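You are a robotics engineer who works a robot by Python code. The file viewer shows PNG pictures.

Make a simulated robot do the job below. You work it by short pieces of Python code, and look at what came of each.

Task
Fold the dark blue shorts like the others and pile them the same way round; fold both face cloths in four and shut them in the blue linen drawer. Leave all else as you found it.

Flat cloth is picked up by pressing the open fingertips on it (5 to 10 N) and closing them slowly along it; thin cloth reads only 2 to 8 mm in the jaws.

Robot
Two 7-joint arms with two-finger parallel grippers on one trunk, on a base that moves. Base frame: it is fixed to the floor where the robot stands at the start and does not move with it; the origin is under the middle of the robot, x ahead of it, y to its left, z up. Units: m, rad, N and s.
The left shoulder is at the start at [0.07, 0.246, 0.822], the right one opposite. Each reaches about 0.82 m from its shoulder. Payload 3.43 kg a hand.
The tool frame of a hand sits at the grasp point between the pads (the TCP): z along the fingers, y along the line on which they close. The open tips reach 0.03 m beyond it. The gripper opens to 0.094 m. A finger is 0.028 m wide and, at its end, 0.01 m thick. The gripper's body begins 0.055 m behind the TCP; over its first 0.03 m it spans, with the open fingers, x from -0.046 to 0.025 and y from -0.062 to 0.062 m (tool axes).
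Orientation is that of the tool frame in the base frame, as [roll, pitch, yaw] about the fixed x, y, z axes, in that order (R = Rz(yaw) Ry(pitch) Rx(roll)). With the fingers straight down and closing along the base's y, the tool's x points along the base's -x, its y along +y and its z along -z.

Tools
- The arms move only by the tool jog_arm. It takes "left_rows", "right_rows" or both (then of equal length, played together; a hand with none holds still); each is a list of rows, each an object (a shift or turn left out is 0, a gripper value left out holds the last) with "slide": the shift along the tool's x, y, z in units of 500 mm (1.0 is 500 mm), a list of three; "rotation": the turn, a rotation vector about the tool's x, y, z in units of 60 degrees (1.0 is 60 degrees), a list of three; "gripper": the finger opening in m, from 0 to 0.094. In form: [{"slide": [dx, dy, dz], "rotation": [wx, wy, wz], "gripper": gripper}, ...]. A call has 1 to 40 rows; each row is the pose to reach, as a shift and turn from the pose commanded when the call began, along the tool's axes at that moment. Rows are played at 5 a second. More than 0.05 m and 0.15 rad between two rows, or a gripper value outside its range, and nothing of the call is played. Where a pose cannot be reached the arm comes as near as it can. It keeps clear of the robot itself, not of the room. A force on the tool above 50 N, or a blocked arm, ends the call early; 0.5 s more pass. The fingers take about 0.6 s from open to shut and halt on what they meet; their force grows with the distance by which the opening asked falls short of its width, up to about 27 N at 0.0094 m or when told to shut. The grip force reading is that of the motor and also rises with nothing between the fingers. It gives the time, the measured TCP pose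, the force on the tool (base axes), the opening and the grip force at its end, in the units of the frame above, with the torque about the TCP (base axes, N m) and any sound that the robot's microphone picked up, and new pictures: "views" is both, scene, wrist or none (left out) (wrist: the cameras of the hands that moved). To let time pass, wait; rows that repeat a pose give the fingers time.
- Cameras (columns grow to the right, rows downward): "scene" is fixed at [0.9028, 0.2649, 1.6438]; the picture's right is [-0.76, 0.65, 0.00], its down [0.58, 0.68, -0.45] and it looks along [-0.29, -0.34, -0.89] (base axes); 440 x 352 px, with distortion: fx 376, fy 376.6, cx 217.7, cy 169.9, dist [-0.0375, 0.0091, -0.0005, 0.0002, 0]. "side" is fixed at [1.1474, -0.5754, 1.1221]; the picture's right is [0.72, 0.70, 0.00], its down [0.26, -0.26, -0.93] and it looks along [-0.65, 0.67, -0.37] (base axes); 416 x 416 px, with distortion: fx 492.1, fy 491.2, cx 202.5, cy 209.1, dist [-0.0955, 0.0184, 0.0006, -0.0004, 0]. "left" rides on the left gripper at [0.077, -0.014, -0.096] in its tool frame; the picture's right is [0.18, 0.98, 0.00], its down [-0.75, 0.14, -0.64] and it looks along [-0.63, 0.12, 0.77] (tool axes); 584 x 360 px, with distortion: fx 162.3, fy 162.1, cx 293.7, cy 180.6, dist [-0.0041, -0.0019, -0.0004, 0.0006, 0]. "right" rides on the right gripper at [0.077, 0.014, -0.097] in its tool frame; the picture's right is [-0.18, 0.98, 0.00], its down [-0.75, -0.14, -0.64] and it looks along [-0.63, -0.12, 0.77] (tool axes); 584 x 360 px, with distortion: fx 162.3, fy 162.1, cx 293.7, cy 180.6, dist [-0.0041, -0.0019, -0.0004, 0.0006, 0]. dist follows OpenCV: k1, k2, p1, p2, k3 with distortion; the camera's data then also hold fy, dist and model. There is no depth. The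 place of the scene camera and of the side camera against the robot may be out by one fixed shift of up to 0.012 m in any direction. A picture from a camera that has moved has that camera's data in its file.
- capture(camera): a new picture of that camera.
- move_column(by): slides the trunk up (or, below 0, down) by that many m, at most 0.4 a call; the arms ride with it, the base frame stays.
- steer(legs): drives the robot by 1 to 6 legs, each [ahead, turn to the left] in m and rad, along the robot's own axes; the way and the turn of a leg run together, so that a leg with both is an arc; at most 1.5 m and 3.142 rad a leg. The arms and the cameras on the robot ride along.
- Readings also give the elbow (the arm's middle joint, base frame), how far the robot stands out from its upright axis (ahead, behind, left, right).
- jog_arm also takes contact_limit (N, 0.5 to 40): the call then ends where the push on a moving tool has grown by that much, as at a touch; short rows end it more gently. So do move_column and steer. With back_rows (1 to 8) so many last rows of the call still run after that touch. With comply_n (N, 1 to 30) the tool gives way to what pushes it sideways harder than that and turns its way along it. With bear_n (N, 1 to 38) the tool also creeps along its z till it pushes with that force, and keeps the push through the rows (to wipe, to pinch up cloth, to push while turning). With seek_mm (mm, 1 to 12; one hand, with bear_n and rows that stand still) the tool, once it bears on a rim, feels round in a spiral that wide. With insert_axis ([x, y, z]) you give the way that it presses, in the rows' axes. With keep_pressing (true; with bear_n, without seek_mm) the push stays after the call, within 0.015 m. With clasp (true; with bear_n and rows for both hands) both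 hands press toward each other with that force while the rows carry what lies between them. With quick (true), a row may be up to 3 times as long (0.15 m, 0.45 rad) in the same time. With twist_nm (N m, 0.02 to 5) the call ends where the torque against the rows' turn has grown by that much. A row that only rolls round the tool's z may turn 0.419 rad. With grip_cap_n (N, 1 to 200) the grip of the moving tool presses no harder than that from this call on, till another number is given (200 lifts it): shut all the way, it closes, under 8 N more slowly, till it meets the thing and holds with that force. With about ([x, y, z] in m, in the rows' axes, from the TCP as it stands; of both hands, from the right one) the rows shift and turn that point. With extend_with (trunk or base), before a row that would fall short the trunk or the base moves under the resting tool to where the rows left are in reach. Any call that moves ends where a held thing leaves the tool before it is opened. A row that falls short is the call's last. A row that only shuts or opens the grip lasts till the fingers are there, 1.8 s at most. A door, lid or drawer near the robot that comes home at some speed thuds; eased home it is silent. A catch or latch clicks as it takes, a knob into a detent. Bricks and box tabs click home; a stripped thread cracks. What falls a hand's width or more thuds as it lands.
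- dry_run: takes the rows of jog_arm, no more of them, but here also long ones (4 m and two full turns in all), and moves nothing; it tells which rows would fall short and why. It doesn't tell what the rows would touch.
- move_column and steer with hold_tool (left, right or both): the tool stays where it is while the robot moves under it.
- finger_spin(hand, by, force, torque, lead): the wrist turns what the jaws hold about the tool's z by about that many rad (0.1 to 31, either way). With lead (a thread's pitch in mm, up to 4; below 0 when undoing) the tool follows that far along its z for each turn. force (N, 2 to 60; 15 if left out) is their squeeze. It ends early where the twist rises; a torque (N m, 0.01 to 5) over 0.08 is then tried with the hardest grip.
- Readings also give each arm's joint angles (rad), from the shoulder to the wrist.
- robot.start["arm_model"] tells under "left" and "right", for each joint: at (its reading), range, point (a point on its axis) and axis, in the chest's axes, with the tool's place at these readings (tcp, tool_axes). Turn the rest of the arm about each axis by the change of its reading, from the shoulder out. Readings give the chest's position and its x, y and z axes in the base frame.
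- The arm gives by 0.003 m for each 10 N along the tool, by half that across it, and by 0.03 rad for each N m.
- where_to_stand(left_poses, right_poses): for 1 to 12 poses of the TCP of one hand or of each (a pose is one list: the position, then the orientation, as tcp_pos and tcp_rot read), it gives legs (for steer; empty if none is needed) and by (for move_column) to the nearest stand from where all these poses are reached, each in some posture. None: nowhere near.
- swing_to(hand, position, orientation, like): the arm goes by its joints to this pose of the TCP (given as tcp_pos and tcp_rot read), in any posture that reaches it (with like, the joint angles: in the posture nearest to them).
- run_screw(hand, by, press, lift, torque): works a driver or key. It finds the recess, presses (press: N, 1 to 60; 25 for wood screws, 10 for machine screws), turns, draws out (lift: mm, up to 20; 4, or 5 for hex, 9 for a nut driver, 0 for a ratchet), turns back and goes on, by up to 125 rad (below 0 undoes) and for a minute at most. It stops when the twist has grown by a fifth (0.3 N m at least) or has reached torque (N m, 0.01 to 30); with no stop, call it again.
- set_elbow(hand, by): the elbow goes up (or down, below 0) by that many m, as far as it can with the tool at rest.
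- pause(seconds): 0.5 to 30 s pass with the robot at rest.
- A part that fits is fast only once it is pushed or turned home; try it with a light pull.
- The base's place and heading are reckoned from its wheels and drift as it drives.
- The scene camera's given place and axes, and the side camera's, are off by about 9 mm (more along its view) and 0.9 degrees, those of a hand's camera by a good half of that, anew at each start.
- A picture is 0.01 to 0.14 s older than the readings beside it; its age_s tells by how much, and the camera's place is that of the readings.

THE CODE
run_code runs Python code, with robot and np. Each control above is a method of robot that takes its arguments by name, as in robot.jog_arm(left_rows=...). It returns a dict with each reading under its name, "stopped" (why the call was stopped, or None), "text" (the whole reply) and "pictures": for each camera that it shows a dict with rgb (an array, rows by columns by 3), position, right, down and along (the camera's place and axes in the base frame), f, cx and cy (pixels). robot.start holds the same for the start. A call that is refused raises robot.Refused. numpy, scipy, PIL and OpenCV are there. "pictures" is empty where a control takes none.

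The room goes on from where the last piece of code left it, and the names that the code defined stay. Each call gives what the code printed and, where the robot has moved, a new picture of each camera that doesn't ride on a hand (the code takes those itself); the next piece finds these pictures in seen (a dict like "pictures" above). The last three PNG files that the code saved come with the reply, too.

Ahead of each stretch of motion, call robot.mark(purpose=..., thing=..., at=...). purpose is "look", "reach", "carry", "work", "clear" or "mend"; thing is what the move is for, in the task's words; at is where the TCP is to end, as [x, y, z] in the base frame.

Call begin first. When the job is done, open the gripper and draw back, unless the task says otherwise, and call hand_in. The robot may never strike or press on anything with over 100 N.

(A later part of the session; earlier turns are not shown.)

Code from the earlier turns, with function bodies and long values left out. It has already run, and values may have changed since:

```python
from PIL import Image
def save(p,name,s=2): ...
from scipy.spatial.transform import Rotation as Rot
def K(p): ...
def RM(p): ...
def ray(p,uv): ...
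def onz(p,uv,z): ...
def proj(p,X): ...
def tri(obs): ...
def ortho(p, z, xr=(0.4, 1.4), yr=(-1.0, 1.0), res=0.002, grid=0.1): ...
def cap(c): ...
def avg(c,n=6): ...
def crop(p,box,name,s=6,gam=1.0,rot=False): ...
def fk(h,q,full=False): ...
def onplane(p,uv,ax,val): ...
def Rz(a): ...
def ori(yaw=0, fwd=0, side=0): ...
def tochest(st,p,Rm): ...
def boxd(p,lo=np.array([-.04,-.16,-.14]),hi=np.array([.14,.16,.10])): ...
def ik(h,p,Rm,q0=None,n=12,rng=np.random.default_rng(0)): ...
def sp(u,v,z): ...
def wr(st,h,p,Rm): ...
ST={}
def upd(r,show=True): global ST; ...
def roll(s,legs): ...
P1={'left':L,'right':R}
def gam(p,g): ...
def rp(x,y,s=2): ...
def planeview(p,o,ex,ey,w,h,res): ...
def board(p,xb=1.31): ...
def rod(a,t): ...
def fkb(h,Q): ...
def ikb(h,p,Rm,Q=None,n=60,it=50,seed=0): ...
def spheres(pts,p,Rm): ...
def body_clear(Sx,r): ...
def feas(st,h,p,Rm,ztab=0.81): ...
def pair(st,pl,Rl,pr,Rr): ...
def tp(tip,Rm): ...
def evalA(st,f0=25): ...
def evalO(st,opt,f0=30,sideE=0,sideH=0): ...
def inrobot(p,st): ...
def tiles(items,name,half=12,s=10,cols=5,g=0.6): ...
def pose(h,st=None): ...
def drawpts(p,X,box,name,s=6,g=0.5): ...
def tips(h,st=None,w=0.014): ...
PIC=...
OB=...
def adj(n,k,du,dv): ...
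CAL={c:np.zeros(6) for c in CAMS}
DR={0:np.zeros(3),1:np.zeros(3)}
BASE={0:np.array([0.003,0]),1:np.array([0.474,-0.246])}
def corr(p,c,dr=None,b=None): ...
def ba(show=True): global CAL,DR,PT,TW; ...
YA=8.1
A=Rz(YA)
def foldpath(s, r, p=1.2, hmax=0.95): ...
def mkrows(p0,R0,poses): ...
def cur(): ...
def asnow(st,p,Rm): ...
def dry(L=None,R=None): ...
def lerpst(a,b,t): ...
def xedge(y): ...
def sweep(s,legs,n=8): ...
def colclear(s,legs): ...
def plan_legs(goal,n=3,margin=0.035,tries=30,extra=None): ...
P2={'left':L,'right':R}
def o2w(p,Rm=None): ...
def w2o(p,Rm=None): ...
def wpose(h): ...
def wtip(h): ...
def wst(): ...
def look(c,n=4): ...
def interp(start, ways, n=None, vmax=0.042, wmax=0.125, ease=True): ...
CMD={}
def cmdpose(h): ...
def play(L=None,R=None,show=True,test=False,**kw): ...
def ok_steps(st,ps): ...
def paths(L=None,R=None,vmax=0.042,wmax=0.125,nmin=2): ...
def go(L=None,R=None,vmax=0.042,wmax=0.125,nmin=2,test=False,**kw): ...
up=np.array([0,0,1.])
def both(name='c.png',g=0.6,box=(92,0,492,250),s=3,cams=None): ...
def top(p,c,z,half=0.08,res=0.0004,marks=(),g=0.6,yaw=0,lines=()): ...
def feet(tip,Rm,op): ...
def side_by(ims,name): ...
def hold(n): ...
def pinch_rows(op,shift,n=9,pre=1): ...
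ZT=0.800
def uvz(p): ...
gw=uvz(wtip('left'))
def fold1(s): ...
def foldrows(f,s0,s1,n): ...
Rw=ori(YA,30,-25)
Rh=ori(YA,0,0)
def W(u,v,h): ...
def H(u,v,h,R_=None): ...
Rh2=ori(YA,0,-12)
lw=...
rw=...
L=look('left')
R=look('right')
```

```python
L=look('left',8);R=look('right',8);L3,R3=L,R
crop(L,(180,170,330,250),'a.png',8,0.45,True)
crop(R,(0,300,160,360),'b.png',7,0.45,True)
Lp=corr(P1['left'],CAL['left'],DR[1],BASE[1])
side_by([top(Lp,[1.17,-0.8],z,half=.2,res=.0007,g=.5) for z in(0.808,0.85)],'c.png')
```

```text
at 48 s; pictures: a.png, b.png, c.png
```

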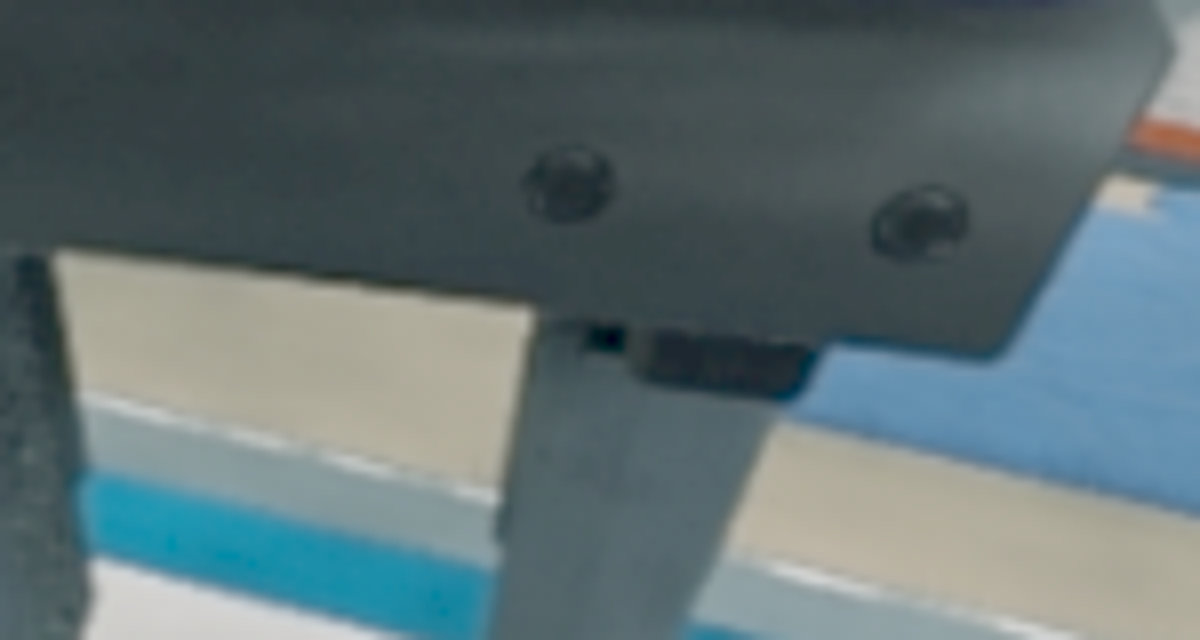

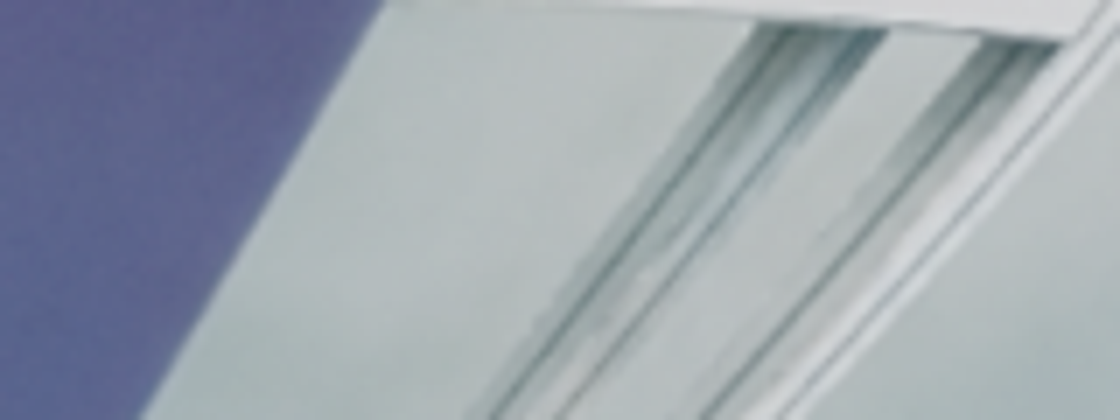

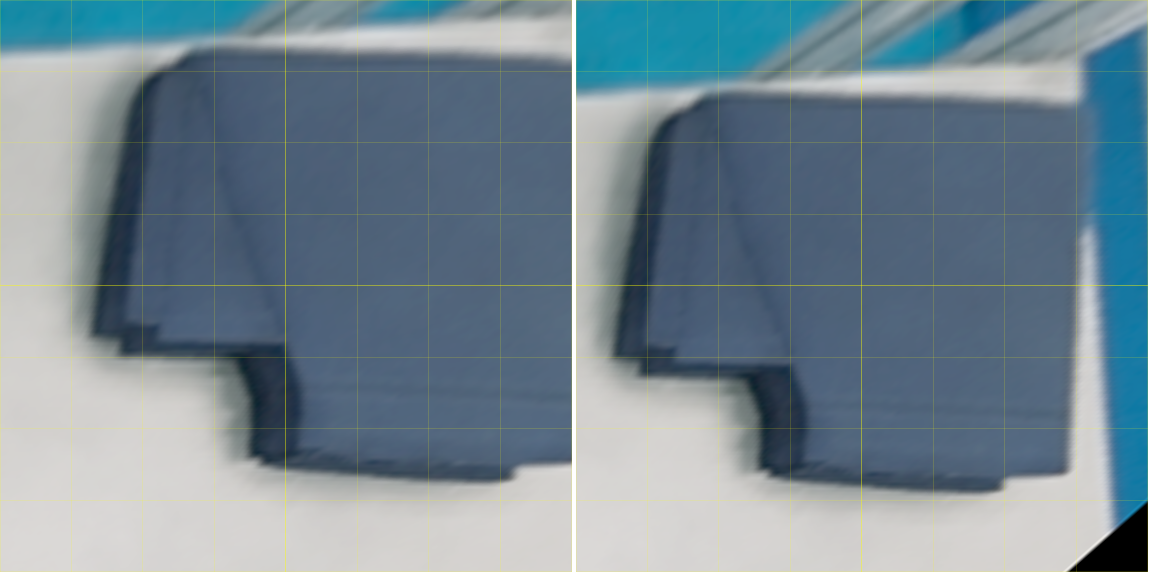

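```python
def rcrop(p,box,name=None,s=6,g=0.5):
    # box in the 2x rotated picture
    a=gam(p,g)['rgb'][::-1,::-1][box[1]//2:box[3]//2,box[0]//2:box[2]//2];im=Image.fromarray(np.ascontiguousarray(a)).resize((a.shape[1]*s,a.shape[0]*s),Image.BICUBIC)
    if name: im.save(name)
    return im
rcrop(L,(530,230,810,390),'a.png',8)
Rp=corr(P1['right'],CAL['right'],DR[1],BASE[1]);Rq=corr(P2['right'],CAL['right'],DR[2],BASE[2])
print('wall foot',onz(Rp,[rp(800,325),rp(900,430),rp(1100,610)],0).round(2),onz(Rq,[rp(790,320),rp(950,375)],0).round(2))
def wo(h,yaw,pitch,splay=12): return Rz(yaw)@Rot.from_euler('y',-pitch,degrees=True).as_matrix()@ori(-90 if h=='left' else 90,splay)
print(wo('left',0,30).round(2))
def wp(u,h,pitch,vl=.165,vr=.025):
    Rl=wo('left',YA,pitch);Rr=wo('right',YA,pitch);return tp(sp(u,vl,h),Rl),Rl,tp(sp(u,vr,h),Rr),Rr
CP=np.array([1.30,-0.953,0]);YP=-2;AP=Rz(YP)
def pp(u,v,z): return CP+AP@[u,v,0]+[0,0,z]
def wq(u,h,pitch,vl=.165,vr=.025):
    Rl=wo('left',YP,pitch);Rr=wo('right',YP,pitch);return tp(pp(u,vl,h),Rl),Rl,tp(pp(u,vr,h),Rr),Rr
for z in(1.05,1.15,1.22):
    for S3 in[(0.53,-0.157,5,z),(0.56,-0.157,5,z)]:
        print(S3,[pair(S3,*wp(*a)) for a in[(.27,.805,-7),(.27,.9,0),(.2,1.1,15),(.15,1.35,35)]])
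    for S4 in[(0.56,-0.68,-15,z),(0.58,-0.72,-10,z),(0.60,-0.72,-15,z)]:
        print(S4,[pair(S4,*wq(*a)) for a in[(-.25,1.35,35),(-.1,1.23,35),(0,1.12,40),(-.12,1.0,40),(-.25,.88,35),(-.27,.88,0)]])
```

```text
wall foot [[ 1.57 -2.09  0.  ]
 [ 0.89 -2.01  0.  ]
 [ 0.19 -2.04  0.  ]] [[ 0.29 -2.21  0.  ]
 [-0.47 -2.24  0.  ]]
[[ 0.1   0.87  0.49]
 [ 0.98  0.   -0.21]
 [-0.18  0.5  -0.85]]
(0.53, -0.157, 5, 1.05) [0.062, 0.062, 0.062, 0.06]
(0.56, -0.157, 5, 1.05) [0.062, 0.062, 0.062, 0.062]
(0.56, -0.68, -15, 1.05) [0.037, 0.04, 'R', 0.062, 0.062, 0.062]
(0.58, -0.72, -10, 1.05) [0.046, 0.061, 0.062, 0.062, 0.062, 0.062]
(0.6, -0.72, -15, 1.05) [0.062, 0.062, 0.062, 0.062, 0.062, 0.062]
(0.53, -0.157, 5, 1.15) [0.062, 0.062, 0.062, 0.062]
(0.56, -0.157, 5, 1.15) [0.062, 0.062, 0.062, 0.062]
(0.56, -0.68, -15, 1.15) [0.062, 0.062, 0.062, 0.062, 0.062, 0.062]
(0.58, -0.72, -10, 1.15) [0.062, 0.062, 0.062, 0.062, 0.062, 0.062]
(0.6, -0.72, -15, 1.15) [0.062, 0.062, 0.062, 0.062, 0.062, 0.062]
(0.53, -0.157, 5, 1.22) [0.04, 0.062, 0.062, 0.062]
(0.56, -0.157, 5, 1.22) [0.062, 0.062, 0.062, 0.062]
(0.56, -0.68, -15, 1.22) [0.062, 0.062, 0.062, 0.062, 0.062, 0.062]
(0.58, -0.72, -10, 1.22) [0.062, 0.062, 0.062, 0.062, 0.062, 0.062]
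(0.6, -0.72, -15, 1.22) [0.062, 0.062, 0.062, 0.062, 0.062, 0.062]
at 48 s; pictures: a.png
```

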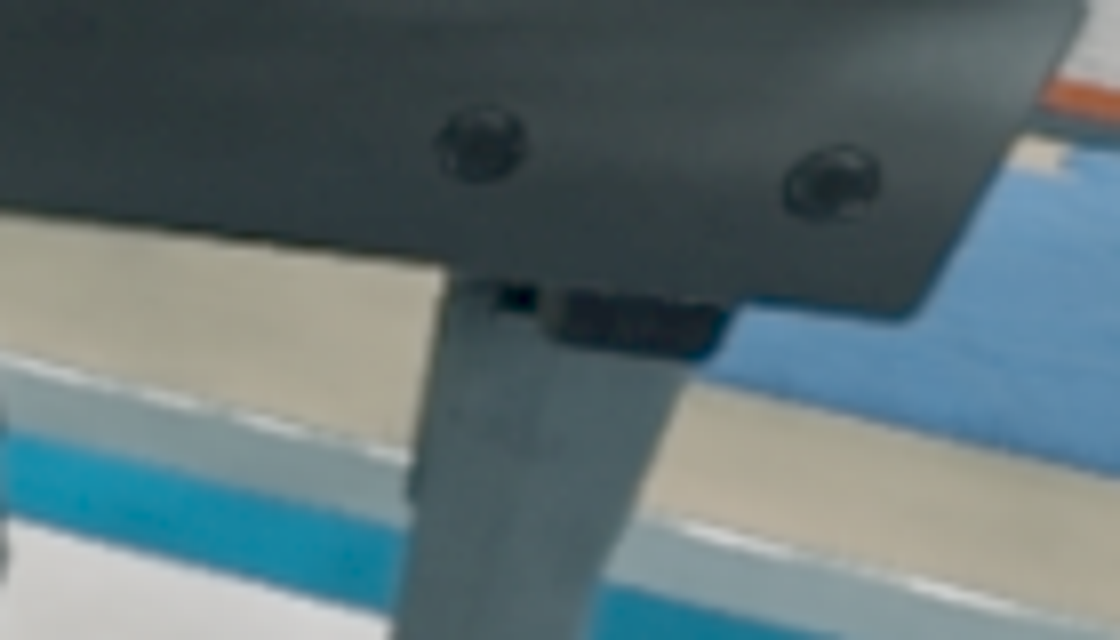

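```python
rcrop(L,(530,430,810,590),'a.png',8)
def plan_w(goal,n=2,margin=0.035,extra=None):
    global colclear
    w=wst();s=[w[0],w[1],np.radians(w[2])];keep=ST['robot x, y, heading'];ST['robot x, y, heading']=s
    try: return plan_legs(goal,n,margin,extra=extra)
    finally: ST['robot x, y, heading']=keep
l2=plan_w((0.55,-0.157,5),2)
robot.mark(purpose='reach',thing='dark blue shorts',at=[1.12,0.0,0.835])
upd(robot.move_column(by=0.11));CMD.clear()
upd(robot.steer(legs=l2))
L=look('left');R=look('right');both('b.png',box=(0,0,584,360),s=2)
```

```text
[[0.1292, -0.8332], [0.1565, 1.2973]] cost 0.701 clear 0.035
t 49.6 stopped: None base [0.3374, 0.0079, -0.36] chest z 1.1624
  left [1.0355, 0.034, 1.1176] [-3.049, 0.264, -2.955] F [-0.2, -0.4, -0.4] op 0.0496 g 0.0 elb [0.679, 0.161, 1.378]
  right [0.7374, -0.0163, 1.1192] [3.14, -0.004, -2.984] F [0.1, 0.1, -0.5] op 0.05 g 0.1 elb [0.587, -0.31, 1.248]
t 55.5 stopped: None base [0.552, -0.1568, 0.117] chest z 1.1624
  left [1.1618, 0.1872, 1.1189] [-3.054, 0.26, -2.484] F [0.2, 0.6, -0.7] op 0.0496 g 0.1 elb [0.787, 0.138, 1.377]
  right [0.9196, 0.0077, 1.12] [3.14, -0.003, -2.512] F [0.3, -0.1, -0.4] op 0.05 g 0.0 elb [0.919, -0.322, 1.25]
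at 55 s; pictures: scene, side, a.png, b.png
```

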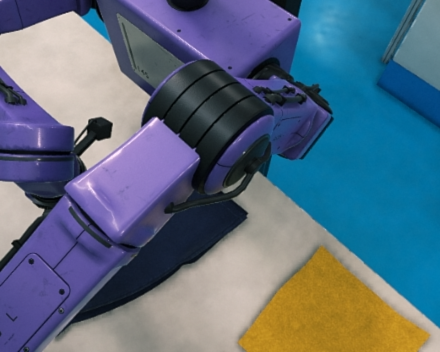

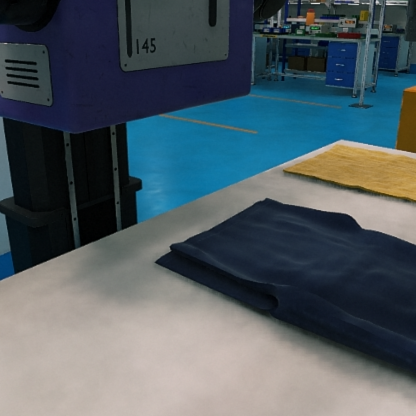

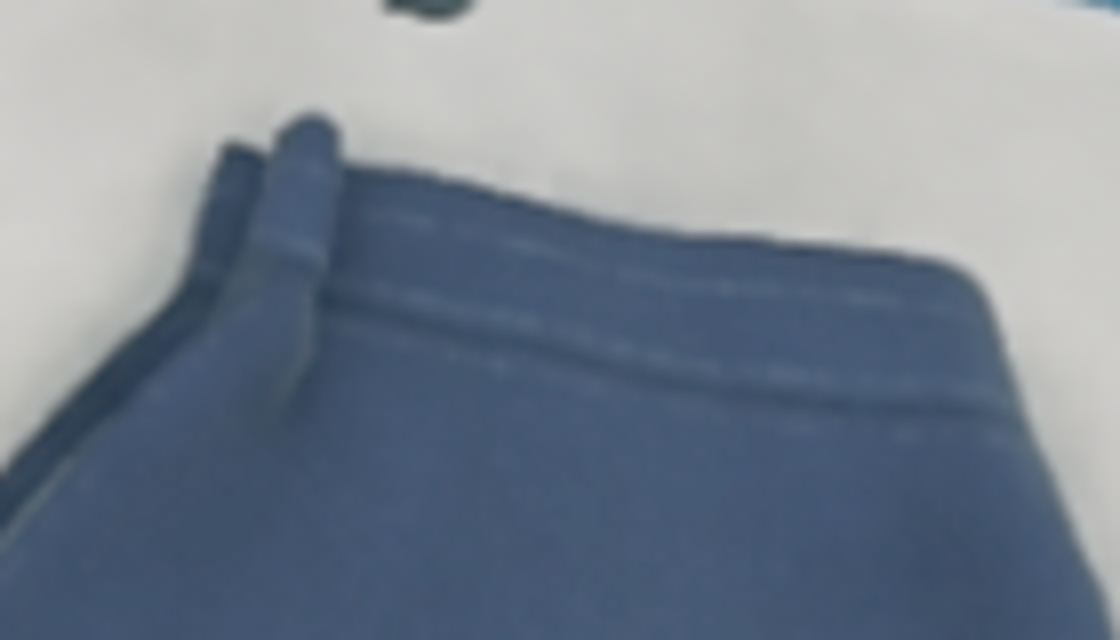

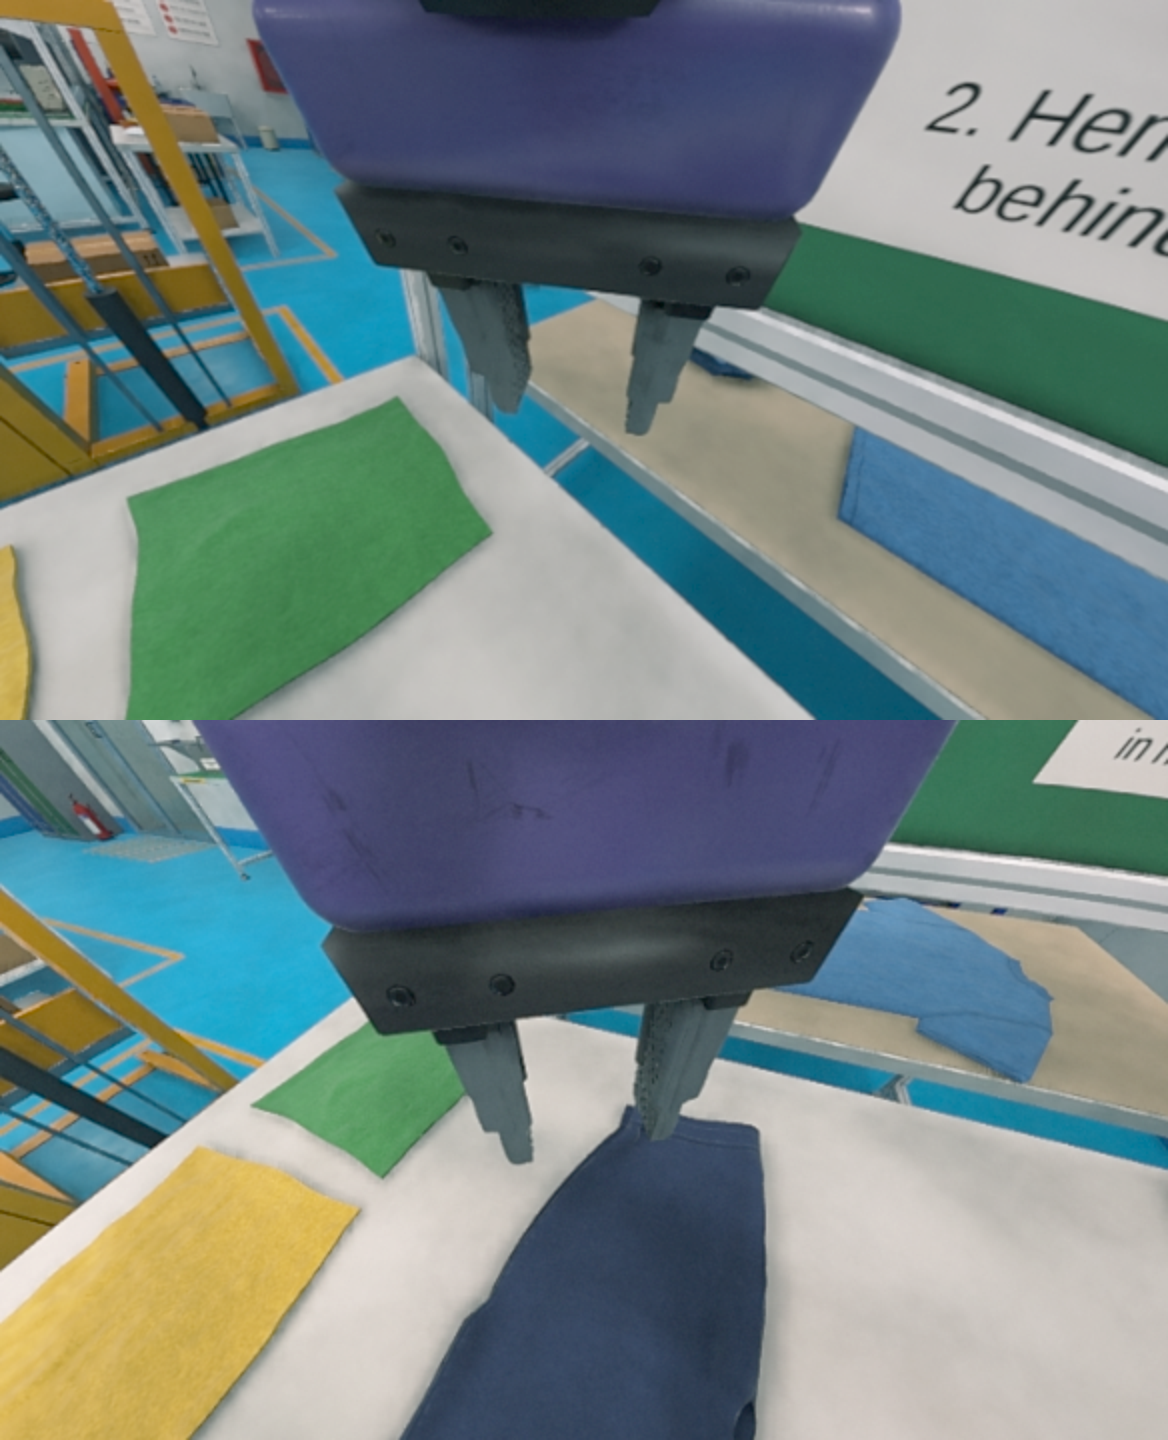

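```python
PIC['L4']=(avg('left'),'left',4);PIC['R4']=(avg('right'),'right',4);BASE[4]=np.array(ST['robot x, y, heading'][:2])
OB['gNL']={'L1':[583,35.2]};OB['gFL']={'L1':rp(168,446)};OB['yFL']={};OB['tFL']={'L1':rp(151,411)}
for n,uv in dict(gFR=rp(494,534),gFL=rp(398,397),gNL=rp(127,497),yFL=rp(13,545),tFL=rp(414,356)).items(): OB[n]['L4']=uv
for n,uv in dict(gNR=rp(384,1179-720),gNL=rp(250,1106-720),yFR=rp(361,1211-720),yFL=rp(198,1146-720)).items(): OB[n]['R4']=uv
ba();DRIFT=(DR[4].copy(),BASE[4].copy());print(wst())
OP=0.05
Rl=wo('left',YA,-7);Rr=wo('right',YA,-7)
tl=sp(.292+.005-OP/2,.150,ZT);tr=sp(.29+.005-OP/2,.02,ZT)
lw=[(tp(sp(.24,.25,0.98),wo('left',YA+45,0)),wo('left',YA+45,0),OP),(tp(tl+up*.075,Rl),Rl,OP)]
rw=[(tp(sp(.16,.03,0.98),wo('right',YA-35,0)),wo('right',YA-35,0),OP),(tp(tr+up*.075,Rr),Rr,OP)]
go(lw,rw,test=True)
```

```text
rms 0.3910212050194764 [(('hemRi', 'D0'), array([1.7, 0.3])), (('gNL', 'L1'), array([ 1.5, -0.3])), (('tip', 'S0'), array([1.5, 0.1]))]
{'scene': array([ 0.0026,  0.0006, -0.0024,  0.0026,  0.0033,  0.0003]), 'side': array([0.0002, 0.0032, 0.0089, 0.0115, 0.004 , 0.0003]), 'left': array([-0.0021, -0.0018, -0.0095,  0.0005,  0.0025, -0.0054]), 'right': array([ 0.0028,  0.0001, -0.0005, -0.0054, -0.0022, -0.0039])} {0: array([0., 0., 0.]), 1: array([-0.00330495, -0.00135511, -0.00294592]), 2: array([ 0.00083708,  0.00039193, -0.01814917]), 4: array([-0.00014682, -0.00121345, -0.01680468])} 0.013052037259539457
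hemLo [0.6431 0.0803 0.8093]
hemLi [ 0.6835 -0.1958  0.8022]
hemRi [ 0.6927 -0.2641  0.8029]
hemRo [ 0.7328 -0.5422  0.8058]
crotch [ 0.8749 -0.2034  0.8018]
waistL [1.1328 0.0293 0.8145]
waistR [ 1.185  -0.355   0.8117]
waistC [ 1.0989 -0.1721  0.8071]
yNR [0.5762 0.2443 0.8046]
yNL [0.544  0.5224 0.8053]
yFR [0.8547 0.2721 0.8044]
gNR [0.896  0.2762 0.8047]
gFR [1.1786 0.2707 0.802 ]
tNL [0.5124 0.5972 0.7979]
tNR [ 0.6299 -1.0835  0.7972]
pileH [ 1.1217 -0.6834  0.8076]
h1 [0.511  0.2374 0.7018]
h2 [0.5008 0.3536 0.7062]
foot1 [0.531  0.5791 0.0153]
foot2 [ 0.6492 -1.069   0.0149]
gNL [0.8999 0.5612 0.8022]
gFL [1.1837 0.5618 0.7966]
yFL [0.8225 0.5604 0.8016]
tFL [1.2368 0.6097 0.8278]
(np.float64(0.5518531754014306), np.float64(-0.15801344735710865), np.float64(5.740768963082965), 1.1624)
21 rows
every row is in reach
at 55 s; pictures: scene, side
```

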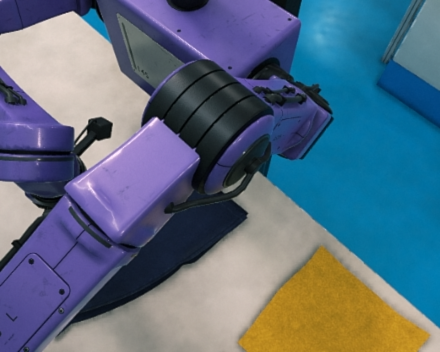

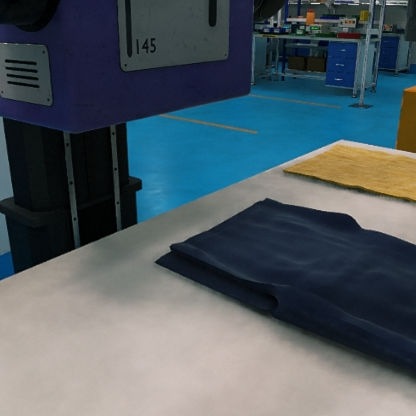

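```python
tl0=tl+A@[0,-.02,0];tr0=tr+A@[0,-.012,0]
lw[-1]=(tp(tl0+up*.07,Rl),Rl,OP);rw[-1]=(tp(tr0+up*.07,Rr),Rr,OP)
go(lw,rw,test=True)
go(lw,rw)
L=look('left');R=look('right');both('a.png',box=(92,0,492,230),s=3)
side_by([top(p,sp(.26,.1,0),0.822,half=.12,yaw=YA,res=.0004) for p in(L,R)],'b.png')
```

```text
21 rows
every row is in reach
t 60.2 stopped: None base [0.552, -0.1568, 0.116] chest z 1.1625
  left [1.1264, -0.0188, 0.8992] [-3.014, 0.211, 1.757] F [-0.5, -0.2, 0.1] op 0.0496 g 0.1 elb [0.872, 0.155, 1.233]
  right [1.1454, -0.152, 0.8995] [3.018, 0.208, -1.44] F [0.1, 0.3, 0.5] op 0.05 g 0.1 elb [0.92, -0.406, 1.055]
  >> left joints allow a turn about the tool's z of: [2.618, -4.189] | right joints allow a turn about the tool's z of: [3.316, -2.793]
at 60 s; pictures: scene, side, a.png, b.png
```

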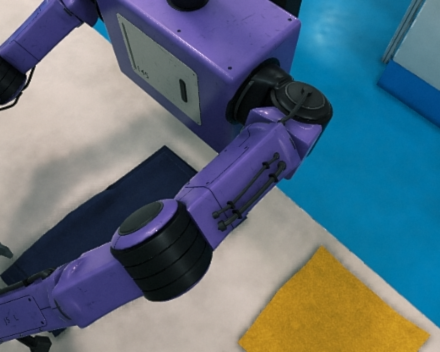

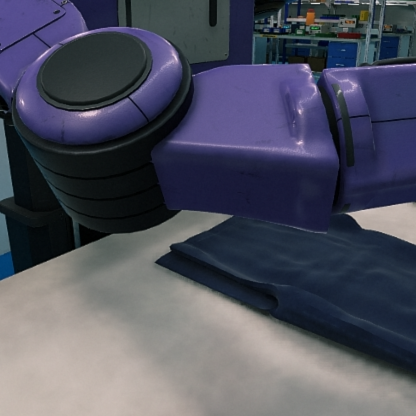

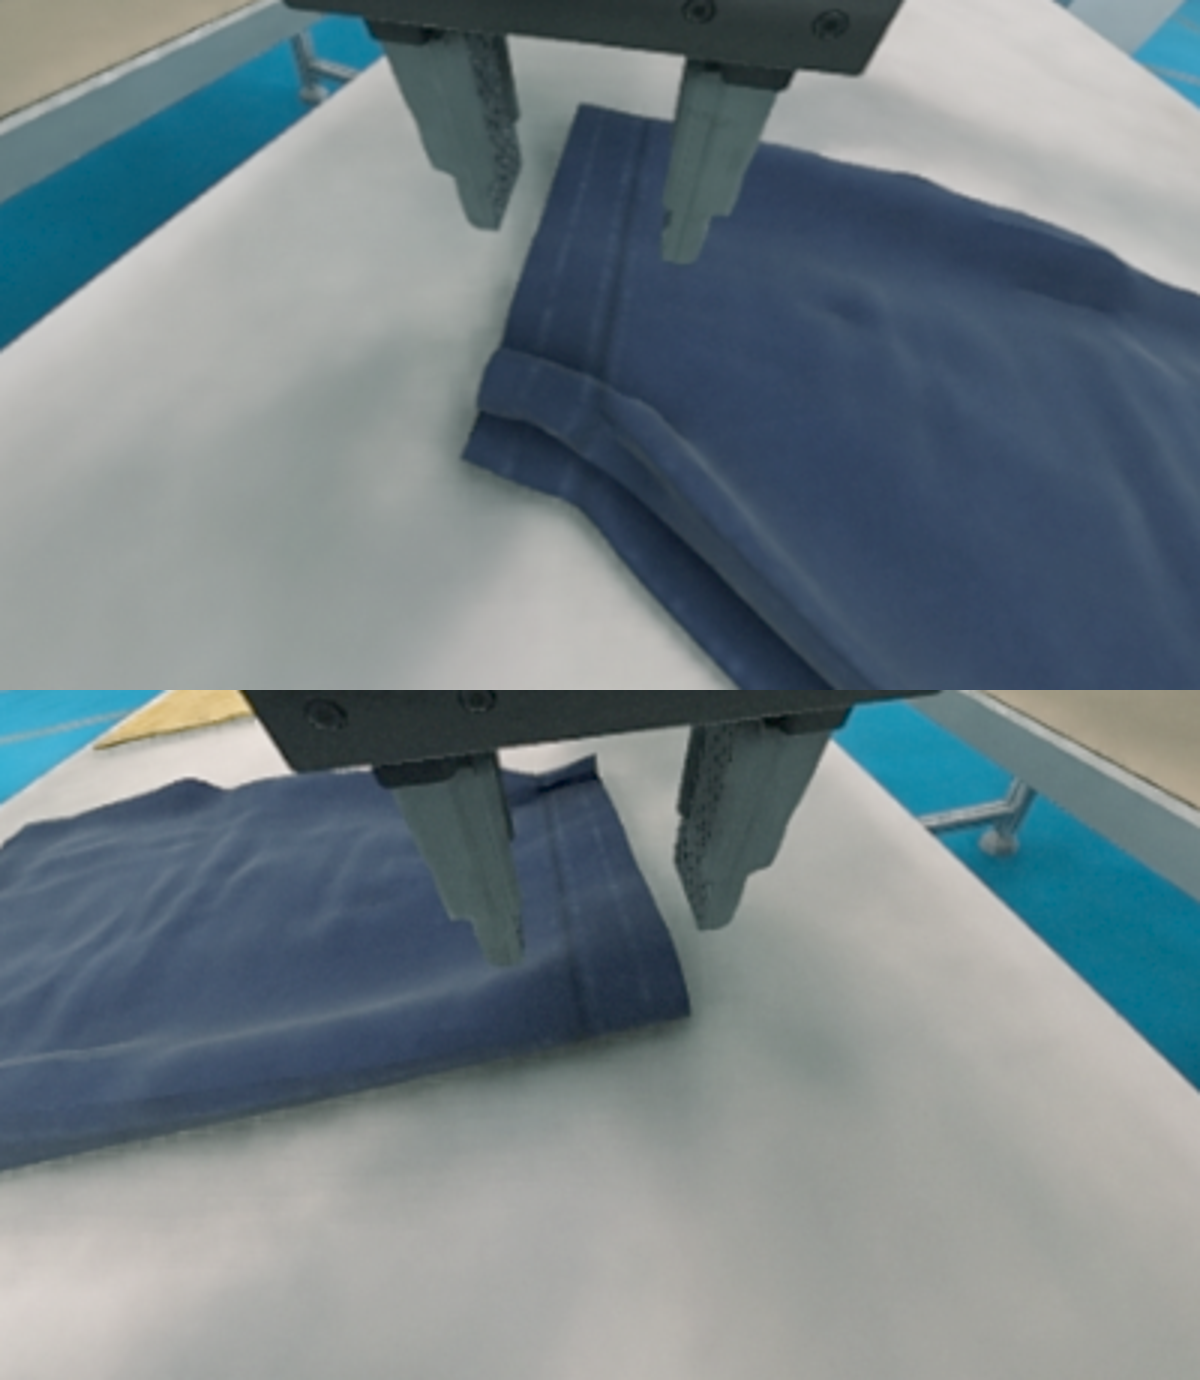

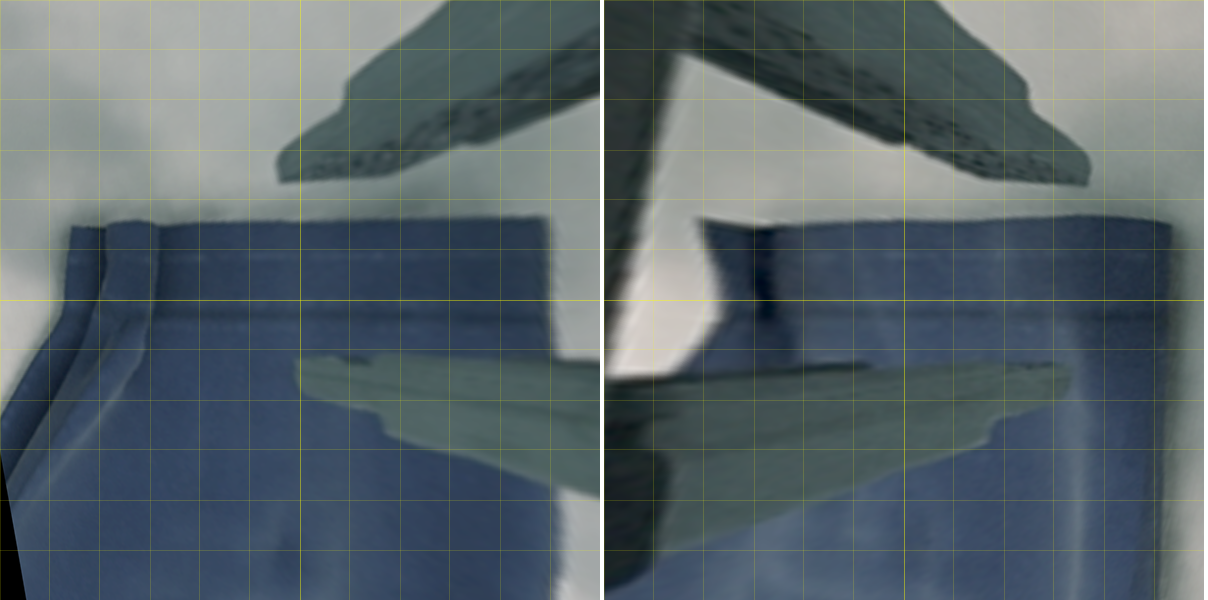

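```python
tl=sp(.2725,.166,ZT);tr=sp(.2745,.02,ZT)
lw=[(tp(tl+A@[0,-.024,.032],Rl),Rl,OP),(tp(tl+A@[0,-.006,.02],Rl),Rl,OP),(tp(tl+up*.012,Rl),Rl,OP)]
rw=[(tp(tr+A@[0,-.006,.035],Rr),Rr,OP),(tp(tr+up*.012,Rr),Rr,OP)]
go(lw,rw,vmax=0.012,contact_limit=6)
r=upd(robot.jog_arm(left_rows=hold(6),right_rows=hold(6),bear_n=8));CMD.clear()
print(uvz(wtip('left')),uvz(wtip('right')))
L=look('left');R=look('right');both('a.png',box=(192,80,392,210),s=5)
```

```text
t 63.5 stopped: None base [0.552, -0.1568, 0.116] chest z 1.1617
  left [1.1212, 0.0172, 0.8413] [-3.016, 0.211, 1.759] F [-1.1, 0.1, -0.2] op 0.0496 g 0.1 elb [0.874, 0.17, 1.203]
  right [1.1483, -0.1392, 0.8416] [3.018, 0.208, -1.442] F [0.4, -0.5, 0.7] op 0.0502 g 0.0 elb [0.9139, -0.383, 1.038]
  >> left joints allow a turn about the tool's z of: [2.618, -4.363] | right joints allow a turn about the tool's z of: [3.316, -2.618]
t 64.8 stopped: None base [0.552, -0.1568, 0.116] chest z 1.1617
  left [1.1209, 0.016, 0.8365] [-3.025, 0.209, 1.759] F [-1.1, 1.8, 8.4] op 0.0492 g 0.1 elb [0.875, 0.168, 1.201]
  right [1.1467, -0.1384, 0.8363] [3.028, 0.204, -1.44] F [2.7, -1.6, 6.6] op 0.0502 g 0.1 elb [0.913, -0.384, 1.036]
  >> left joints allow a turn about the tool's z of: [2.443, -4.363] | right joints allow a turn about the tool's z of: [3.491, -2.618]
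[0.27218633 0.16521241 0.80735208] [0.27341235 0.02108944 0.80711141]
at 65 s; pictures: scene, side, a.png
```

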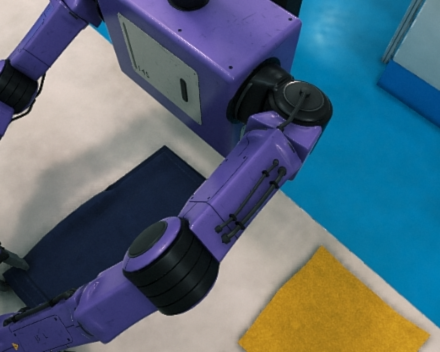

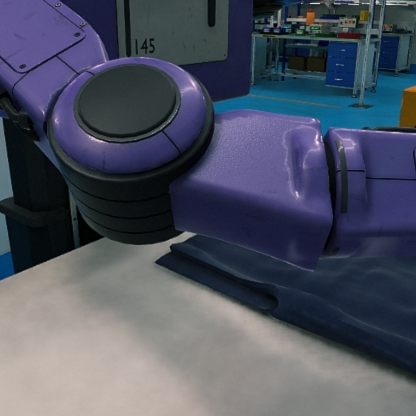

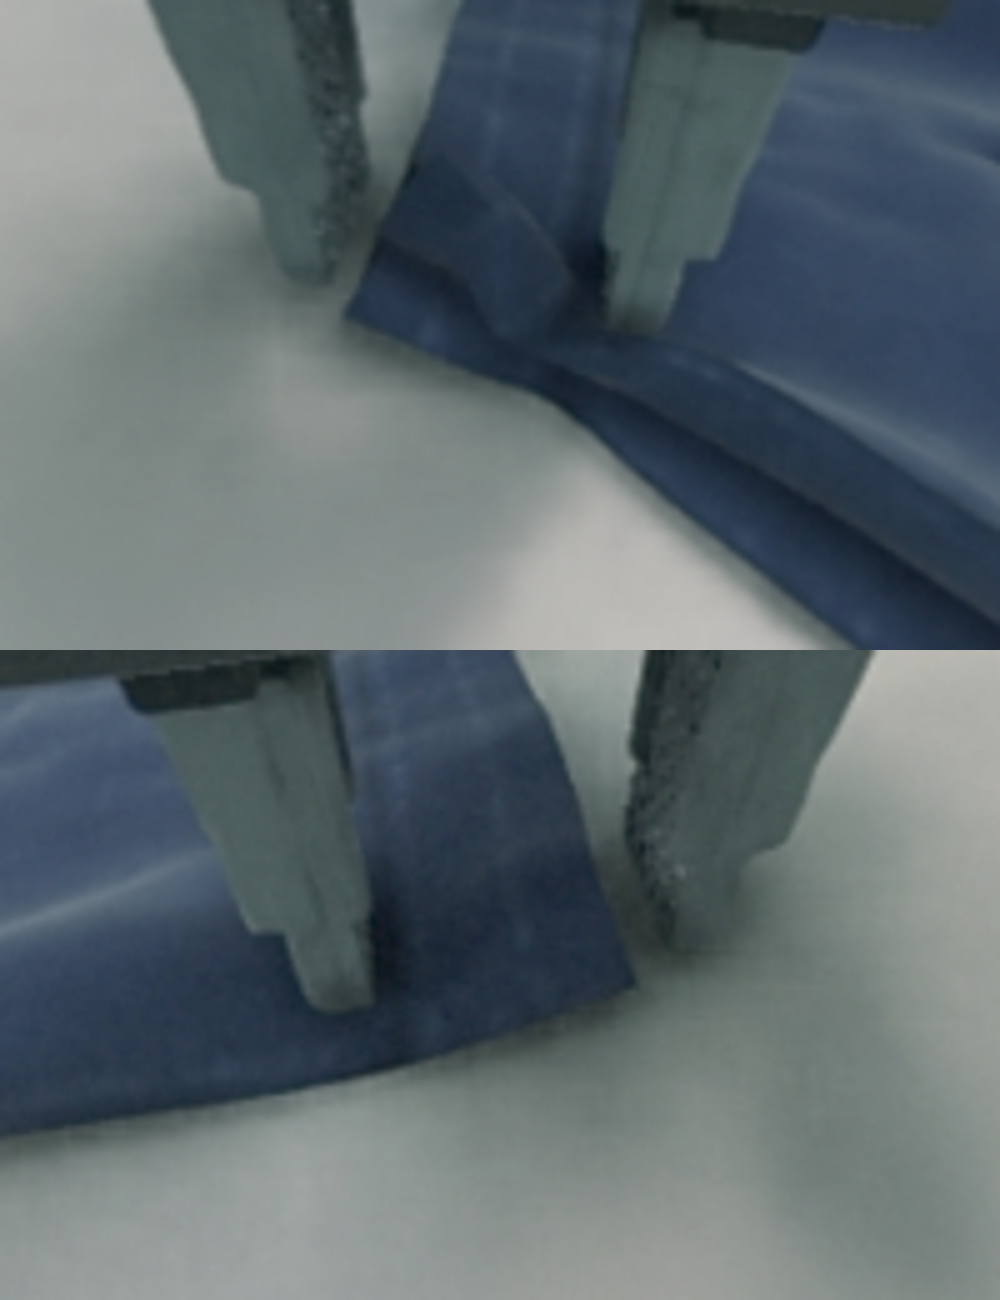

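```python
def pinch_rows(op,shift,n=8,pre=1,last=0.013):
    rows=hold(pre)
    for k in range(1,n+1):
        t=k/n;rows.append({'slide':[0,shift*t/0.5,0],'gripper':float(op+(last-op)*t)})
    return rows+[{'slide':[0,shift/0.5,0],'gripper':0.0} for i in range(3)]
robot.mark(purpose='work',thing='dark blue shorts',at=[float(v) for v in pose('left')[0]-pose('left')[1][:,1]*.016])
r=upd(robot.jog_arm(left_rows=pinch_rows(OP,-.016),right_rows=pinch_rows(OP,.016),bear_n=8));CMD.clear()
print(uvz(wtip('left')),uvz(wtip('right')))
L=look('left');R=look('right');both('a.png',box=(192,80,392,210),s=5)
```

```text
t 72.2 stopped: None base [0.552, -0.1568, 0.116] chest z 1.1617
  left [1.1047, 0.0114, 0.8379] [-3.019, 0.213, 1.754] F [-0.5, -0.8, 9.2] op 0.0114 g 25.7 elb [0.872, 0.173, 1.212]
  right [1.1298, -0.1393, 0.8358] [3.021, 0.209, -1.438] F [2.6, 1.8, 7.6] op 0.0068 g 11.4 elb [0.91, -0.4, 1.03]
  >> left joints allow a turn about the tool's z of: [2.618, -4.363] | right joints allow a turn about the tool's z of: [3.316, -2.618]
[0.25525676 0.16312177 0.80879803] [0.25636439 0.02300226 0.80666597]
at 72 s; pictures: scene, side, a.png
```

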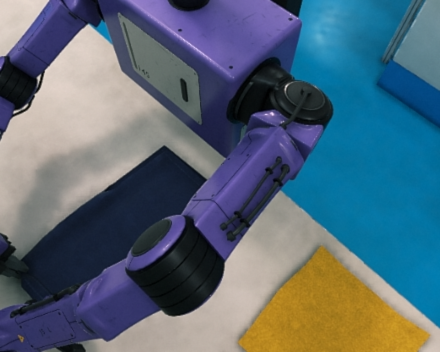

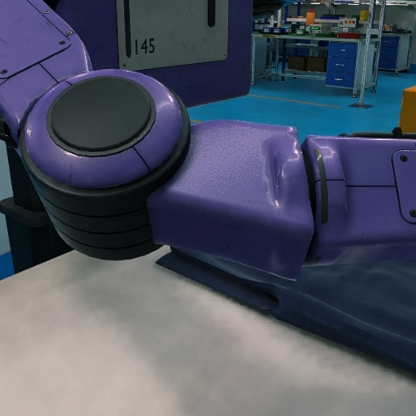

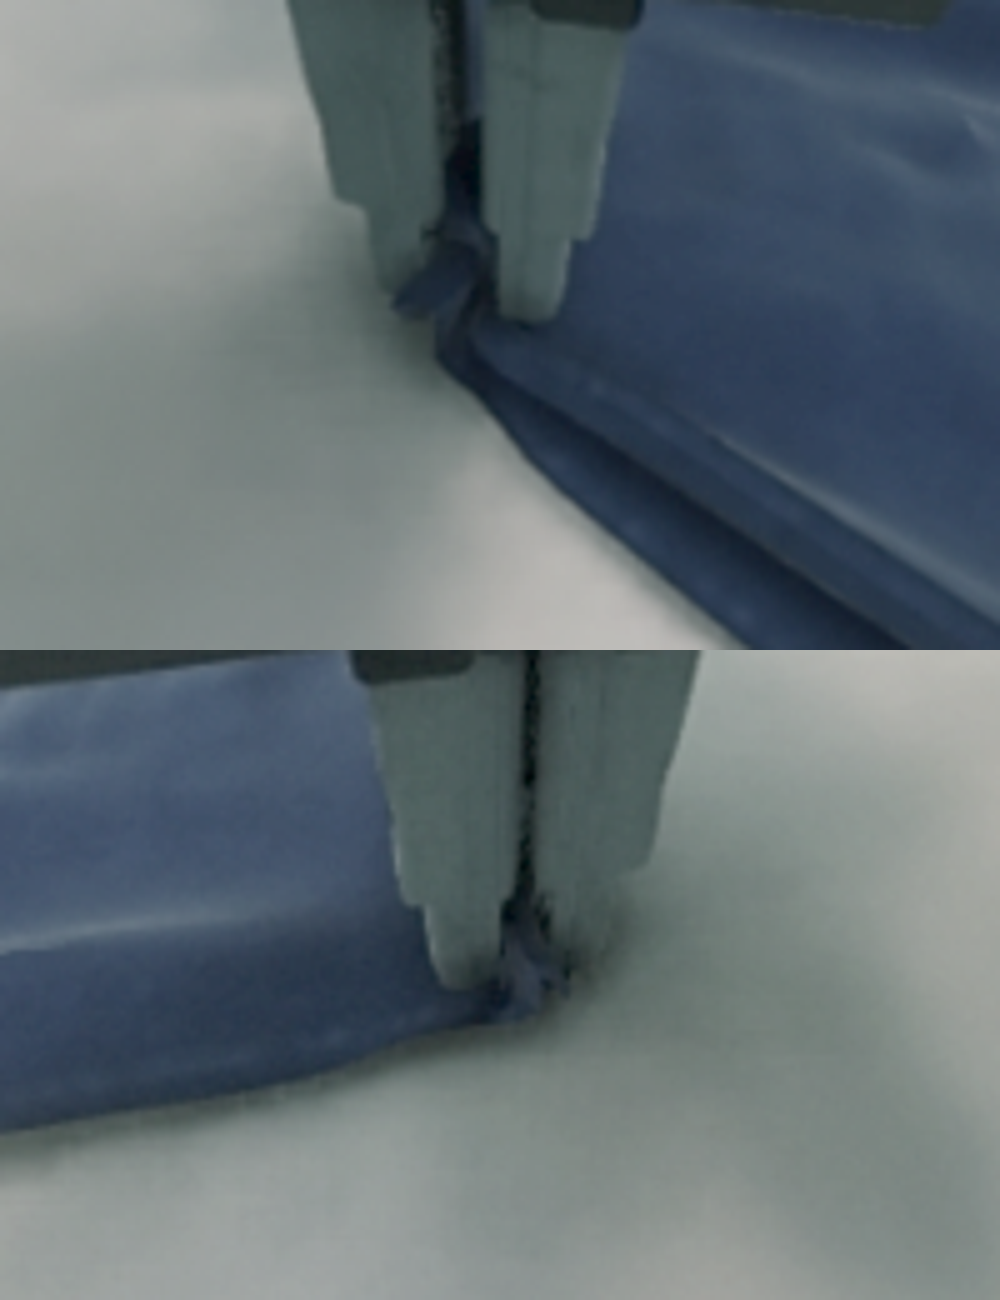

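```python
VL,VR=0.1635,0.0225
def two(f,yaw,u,z,pitch,roll=0,dv=0,splay=12):
    # both tips about their midpoint; roll>0 raises the right hand
    m=f(u,(VL+VR)/2+dv,z);Q=Rz(yaw)@Rot.from_euler('x',-roll,degrees=True).as_matrix();out=[]
    for h,s in(('left',1),('right',-1)):
        Rm=Q@wo(h,0,pitch,splay);out.append((tp(m+Q@[0,s*(VL-VR)/2,0],Rm),Rm))
    return out
def go2(ws,**kw): return go([w[0] for w in ws],[w[1] for w in ws],**kw)
robot.mark(purpose='carry',thing='dark blue shorts',at=[1.04,-0.78,0.9])
go2([two(sp,YA,.25,.84,-5),two(sp,YA,.19,.96,5)],vmax=0.022)
L=look('left');R=look('right');both('a.png',box=(92,0,492,230),s=3)
```

```text
t 74.5 stopped: None base [0.552, -0.1568, 0.116] chest z 1.162
  left [1.0338, 0.0003, 0.9855] [3.056, 0.204, 1.714] F [-0.3, -1.1, -1.4] op 0.008 g 16.2 elb [0.786, 0.197, 1.358]
  right [1.0586, -0.1511, 0.9851] [-3.053, 0.208, -1.398] F [0.8, 1.8, -1.7] op 0.0064 g 10.7 elb [0.912, -0.483, 1.073]
  >> left joints allow a turn about the tool's z of: [2.967, -3.316] | right joints allow a turn about the tool's z of: [2.967, -3.491]
at 75 s; pictures: scene, side, a.png
```

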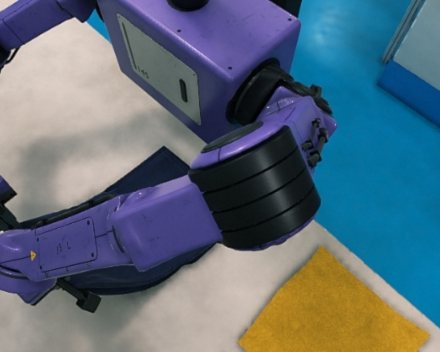

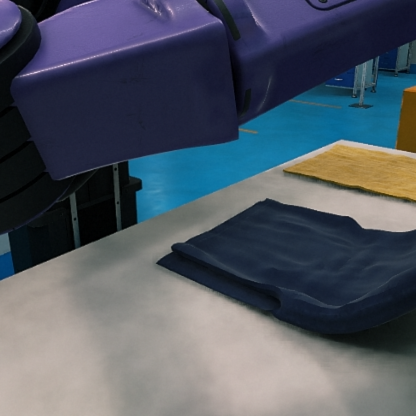

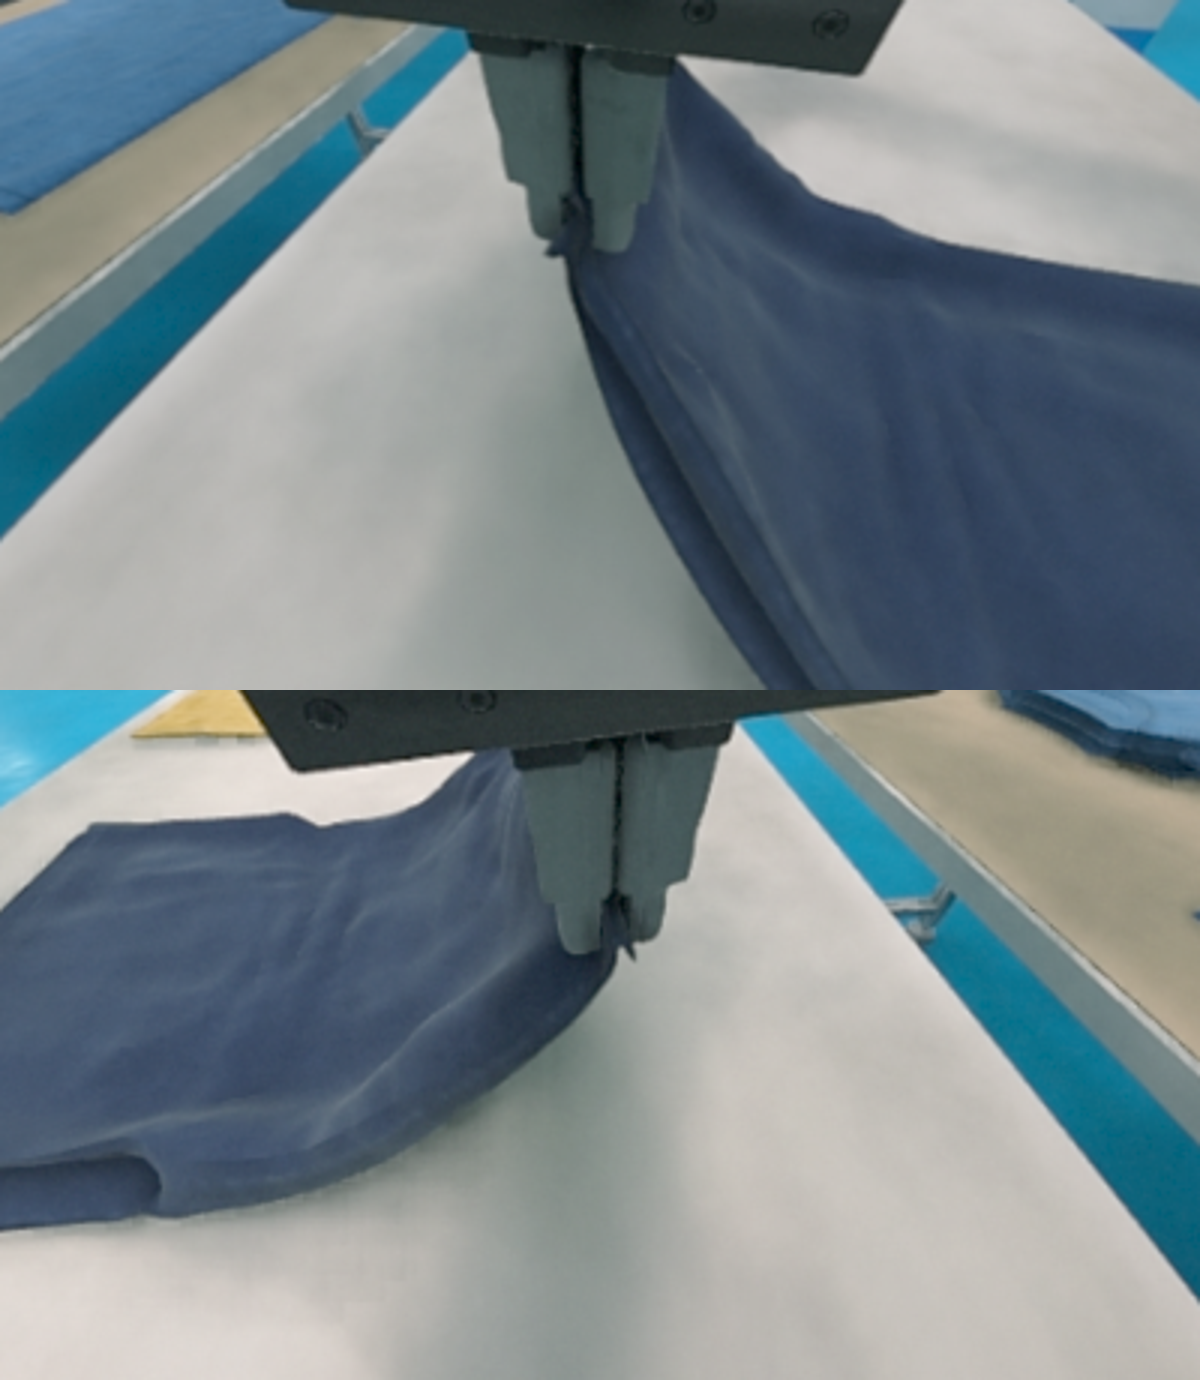

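```python
ws=[two(sp,YA,.12,1.12,12,2),two(sp,YA,.08,1.335,20,6)]
go2(ws,test=True)
go2(ws,vmax=0.028)
r=upd(robot.pause(seconds=1.0))
L=look('left');R=look('right');both('a.png',box=(0,0,584,260),s=2)
```

```text
12 rows
every row is in reach
t 78.6 stopped: None base [0.552, -0.1568, 0.116] chest z 1.1624
  left [0.9198, -0.0169, 1.3506] [2.78, 0.298, 1.655] F [-1.6, 0.0, -1.6] op 0.0078 g 16.0 elb [0.68, 0.28, 1.373]
  right [0.9447, -0.1662, 1.3708] [-2.798, 0.093, -1.34] F [2.0, 1.0, -3.4] op 0.0064 g 11.1 elb [0.854, -0.469, 1.355]
  >> left joints allow a turn about the tool's z of: [4.014, -2.967] | right joints allow a turn about the tool's z of: [3.142, -3.84]
t 80.0 stopped: None base [0.552, -0.1568, 0.116] chest z 1.1624
  left [0.9196, -0.017, 1.3504] [2.78, 0.3, 1.655] F [-1.4, 0.2, -1.6] op 0.0078 g 15.4 elb [0.68, 0.28, 1.373]
  right [0.9445, -0.1665, 1.3707] [-2.798, 0.093, -1.34] F [2.0, 1.2, -3.3] op 0.0064 g 10.9 elb [0.854, -0.47, 1.355]
at 82 s; pictures: scene, side, a.png
```

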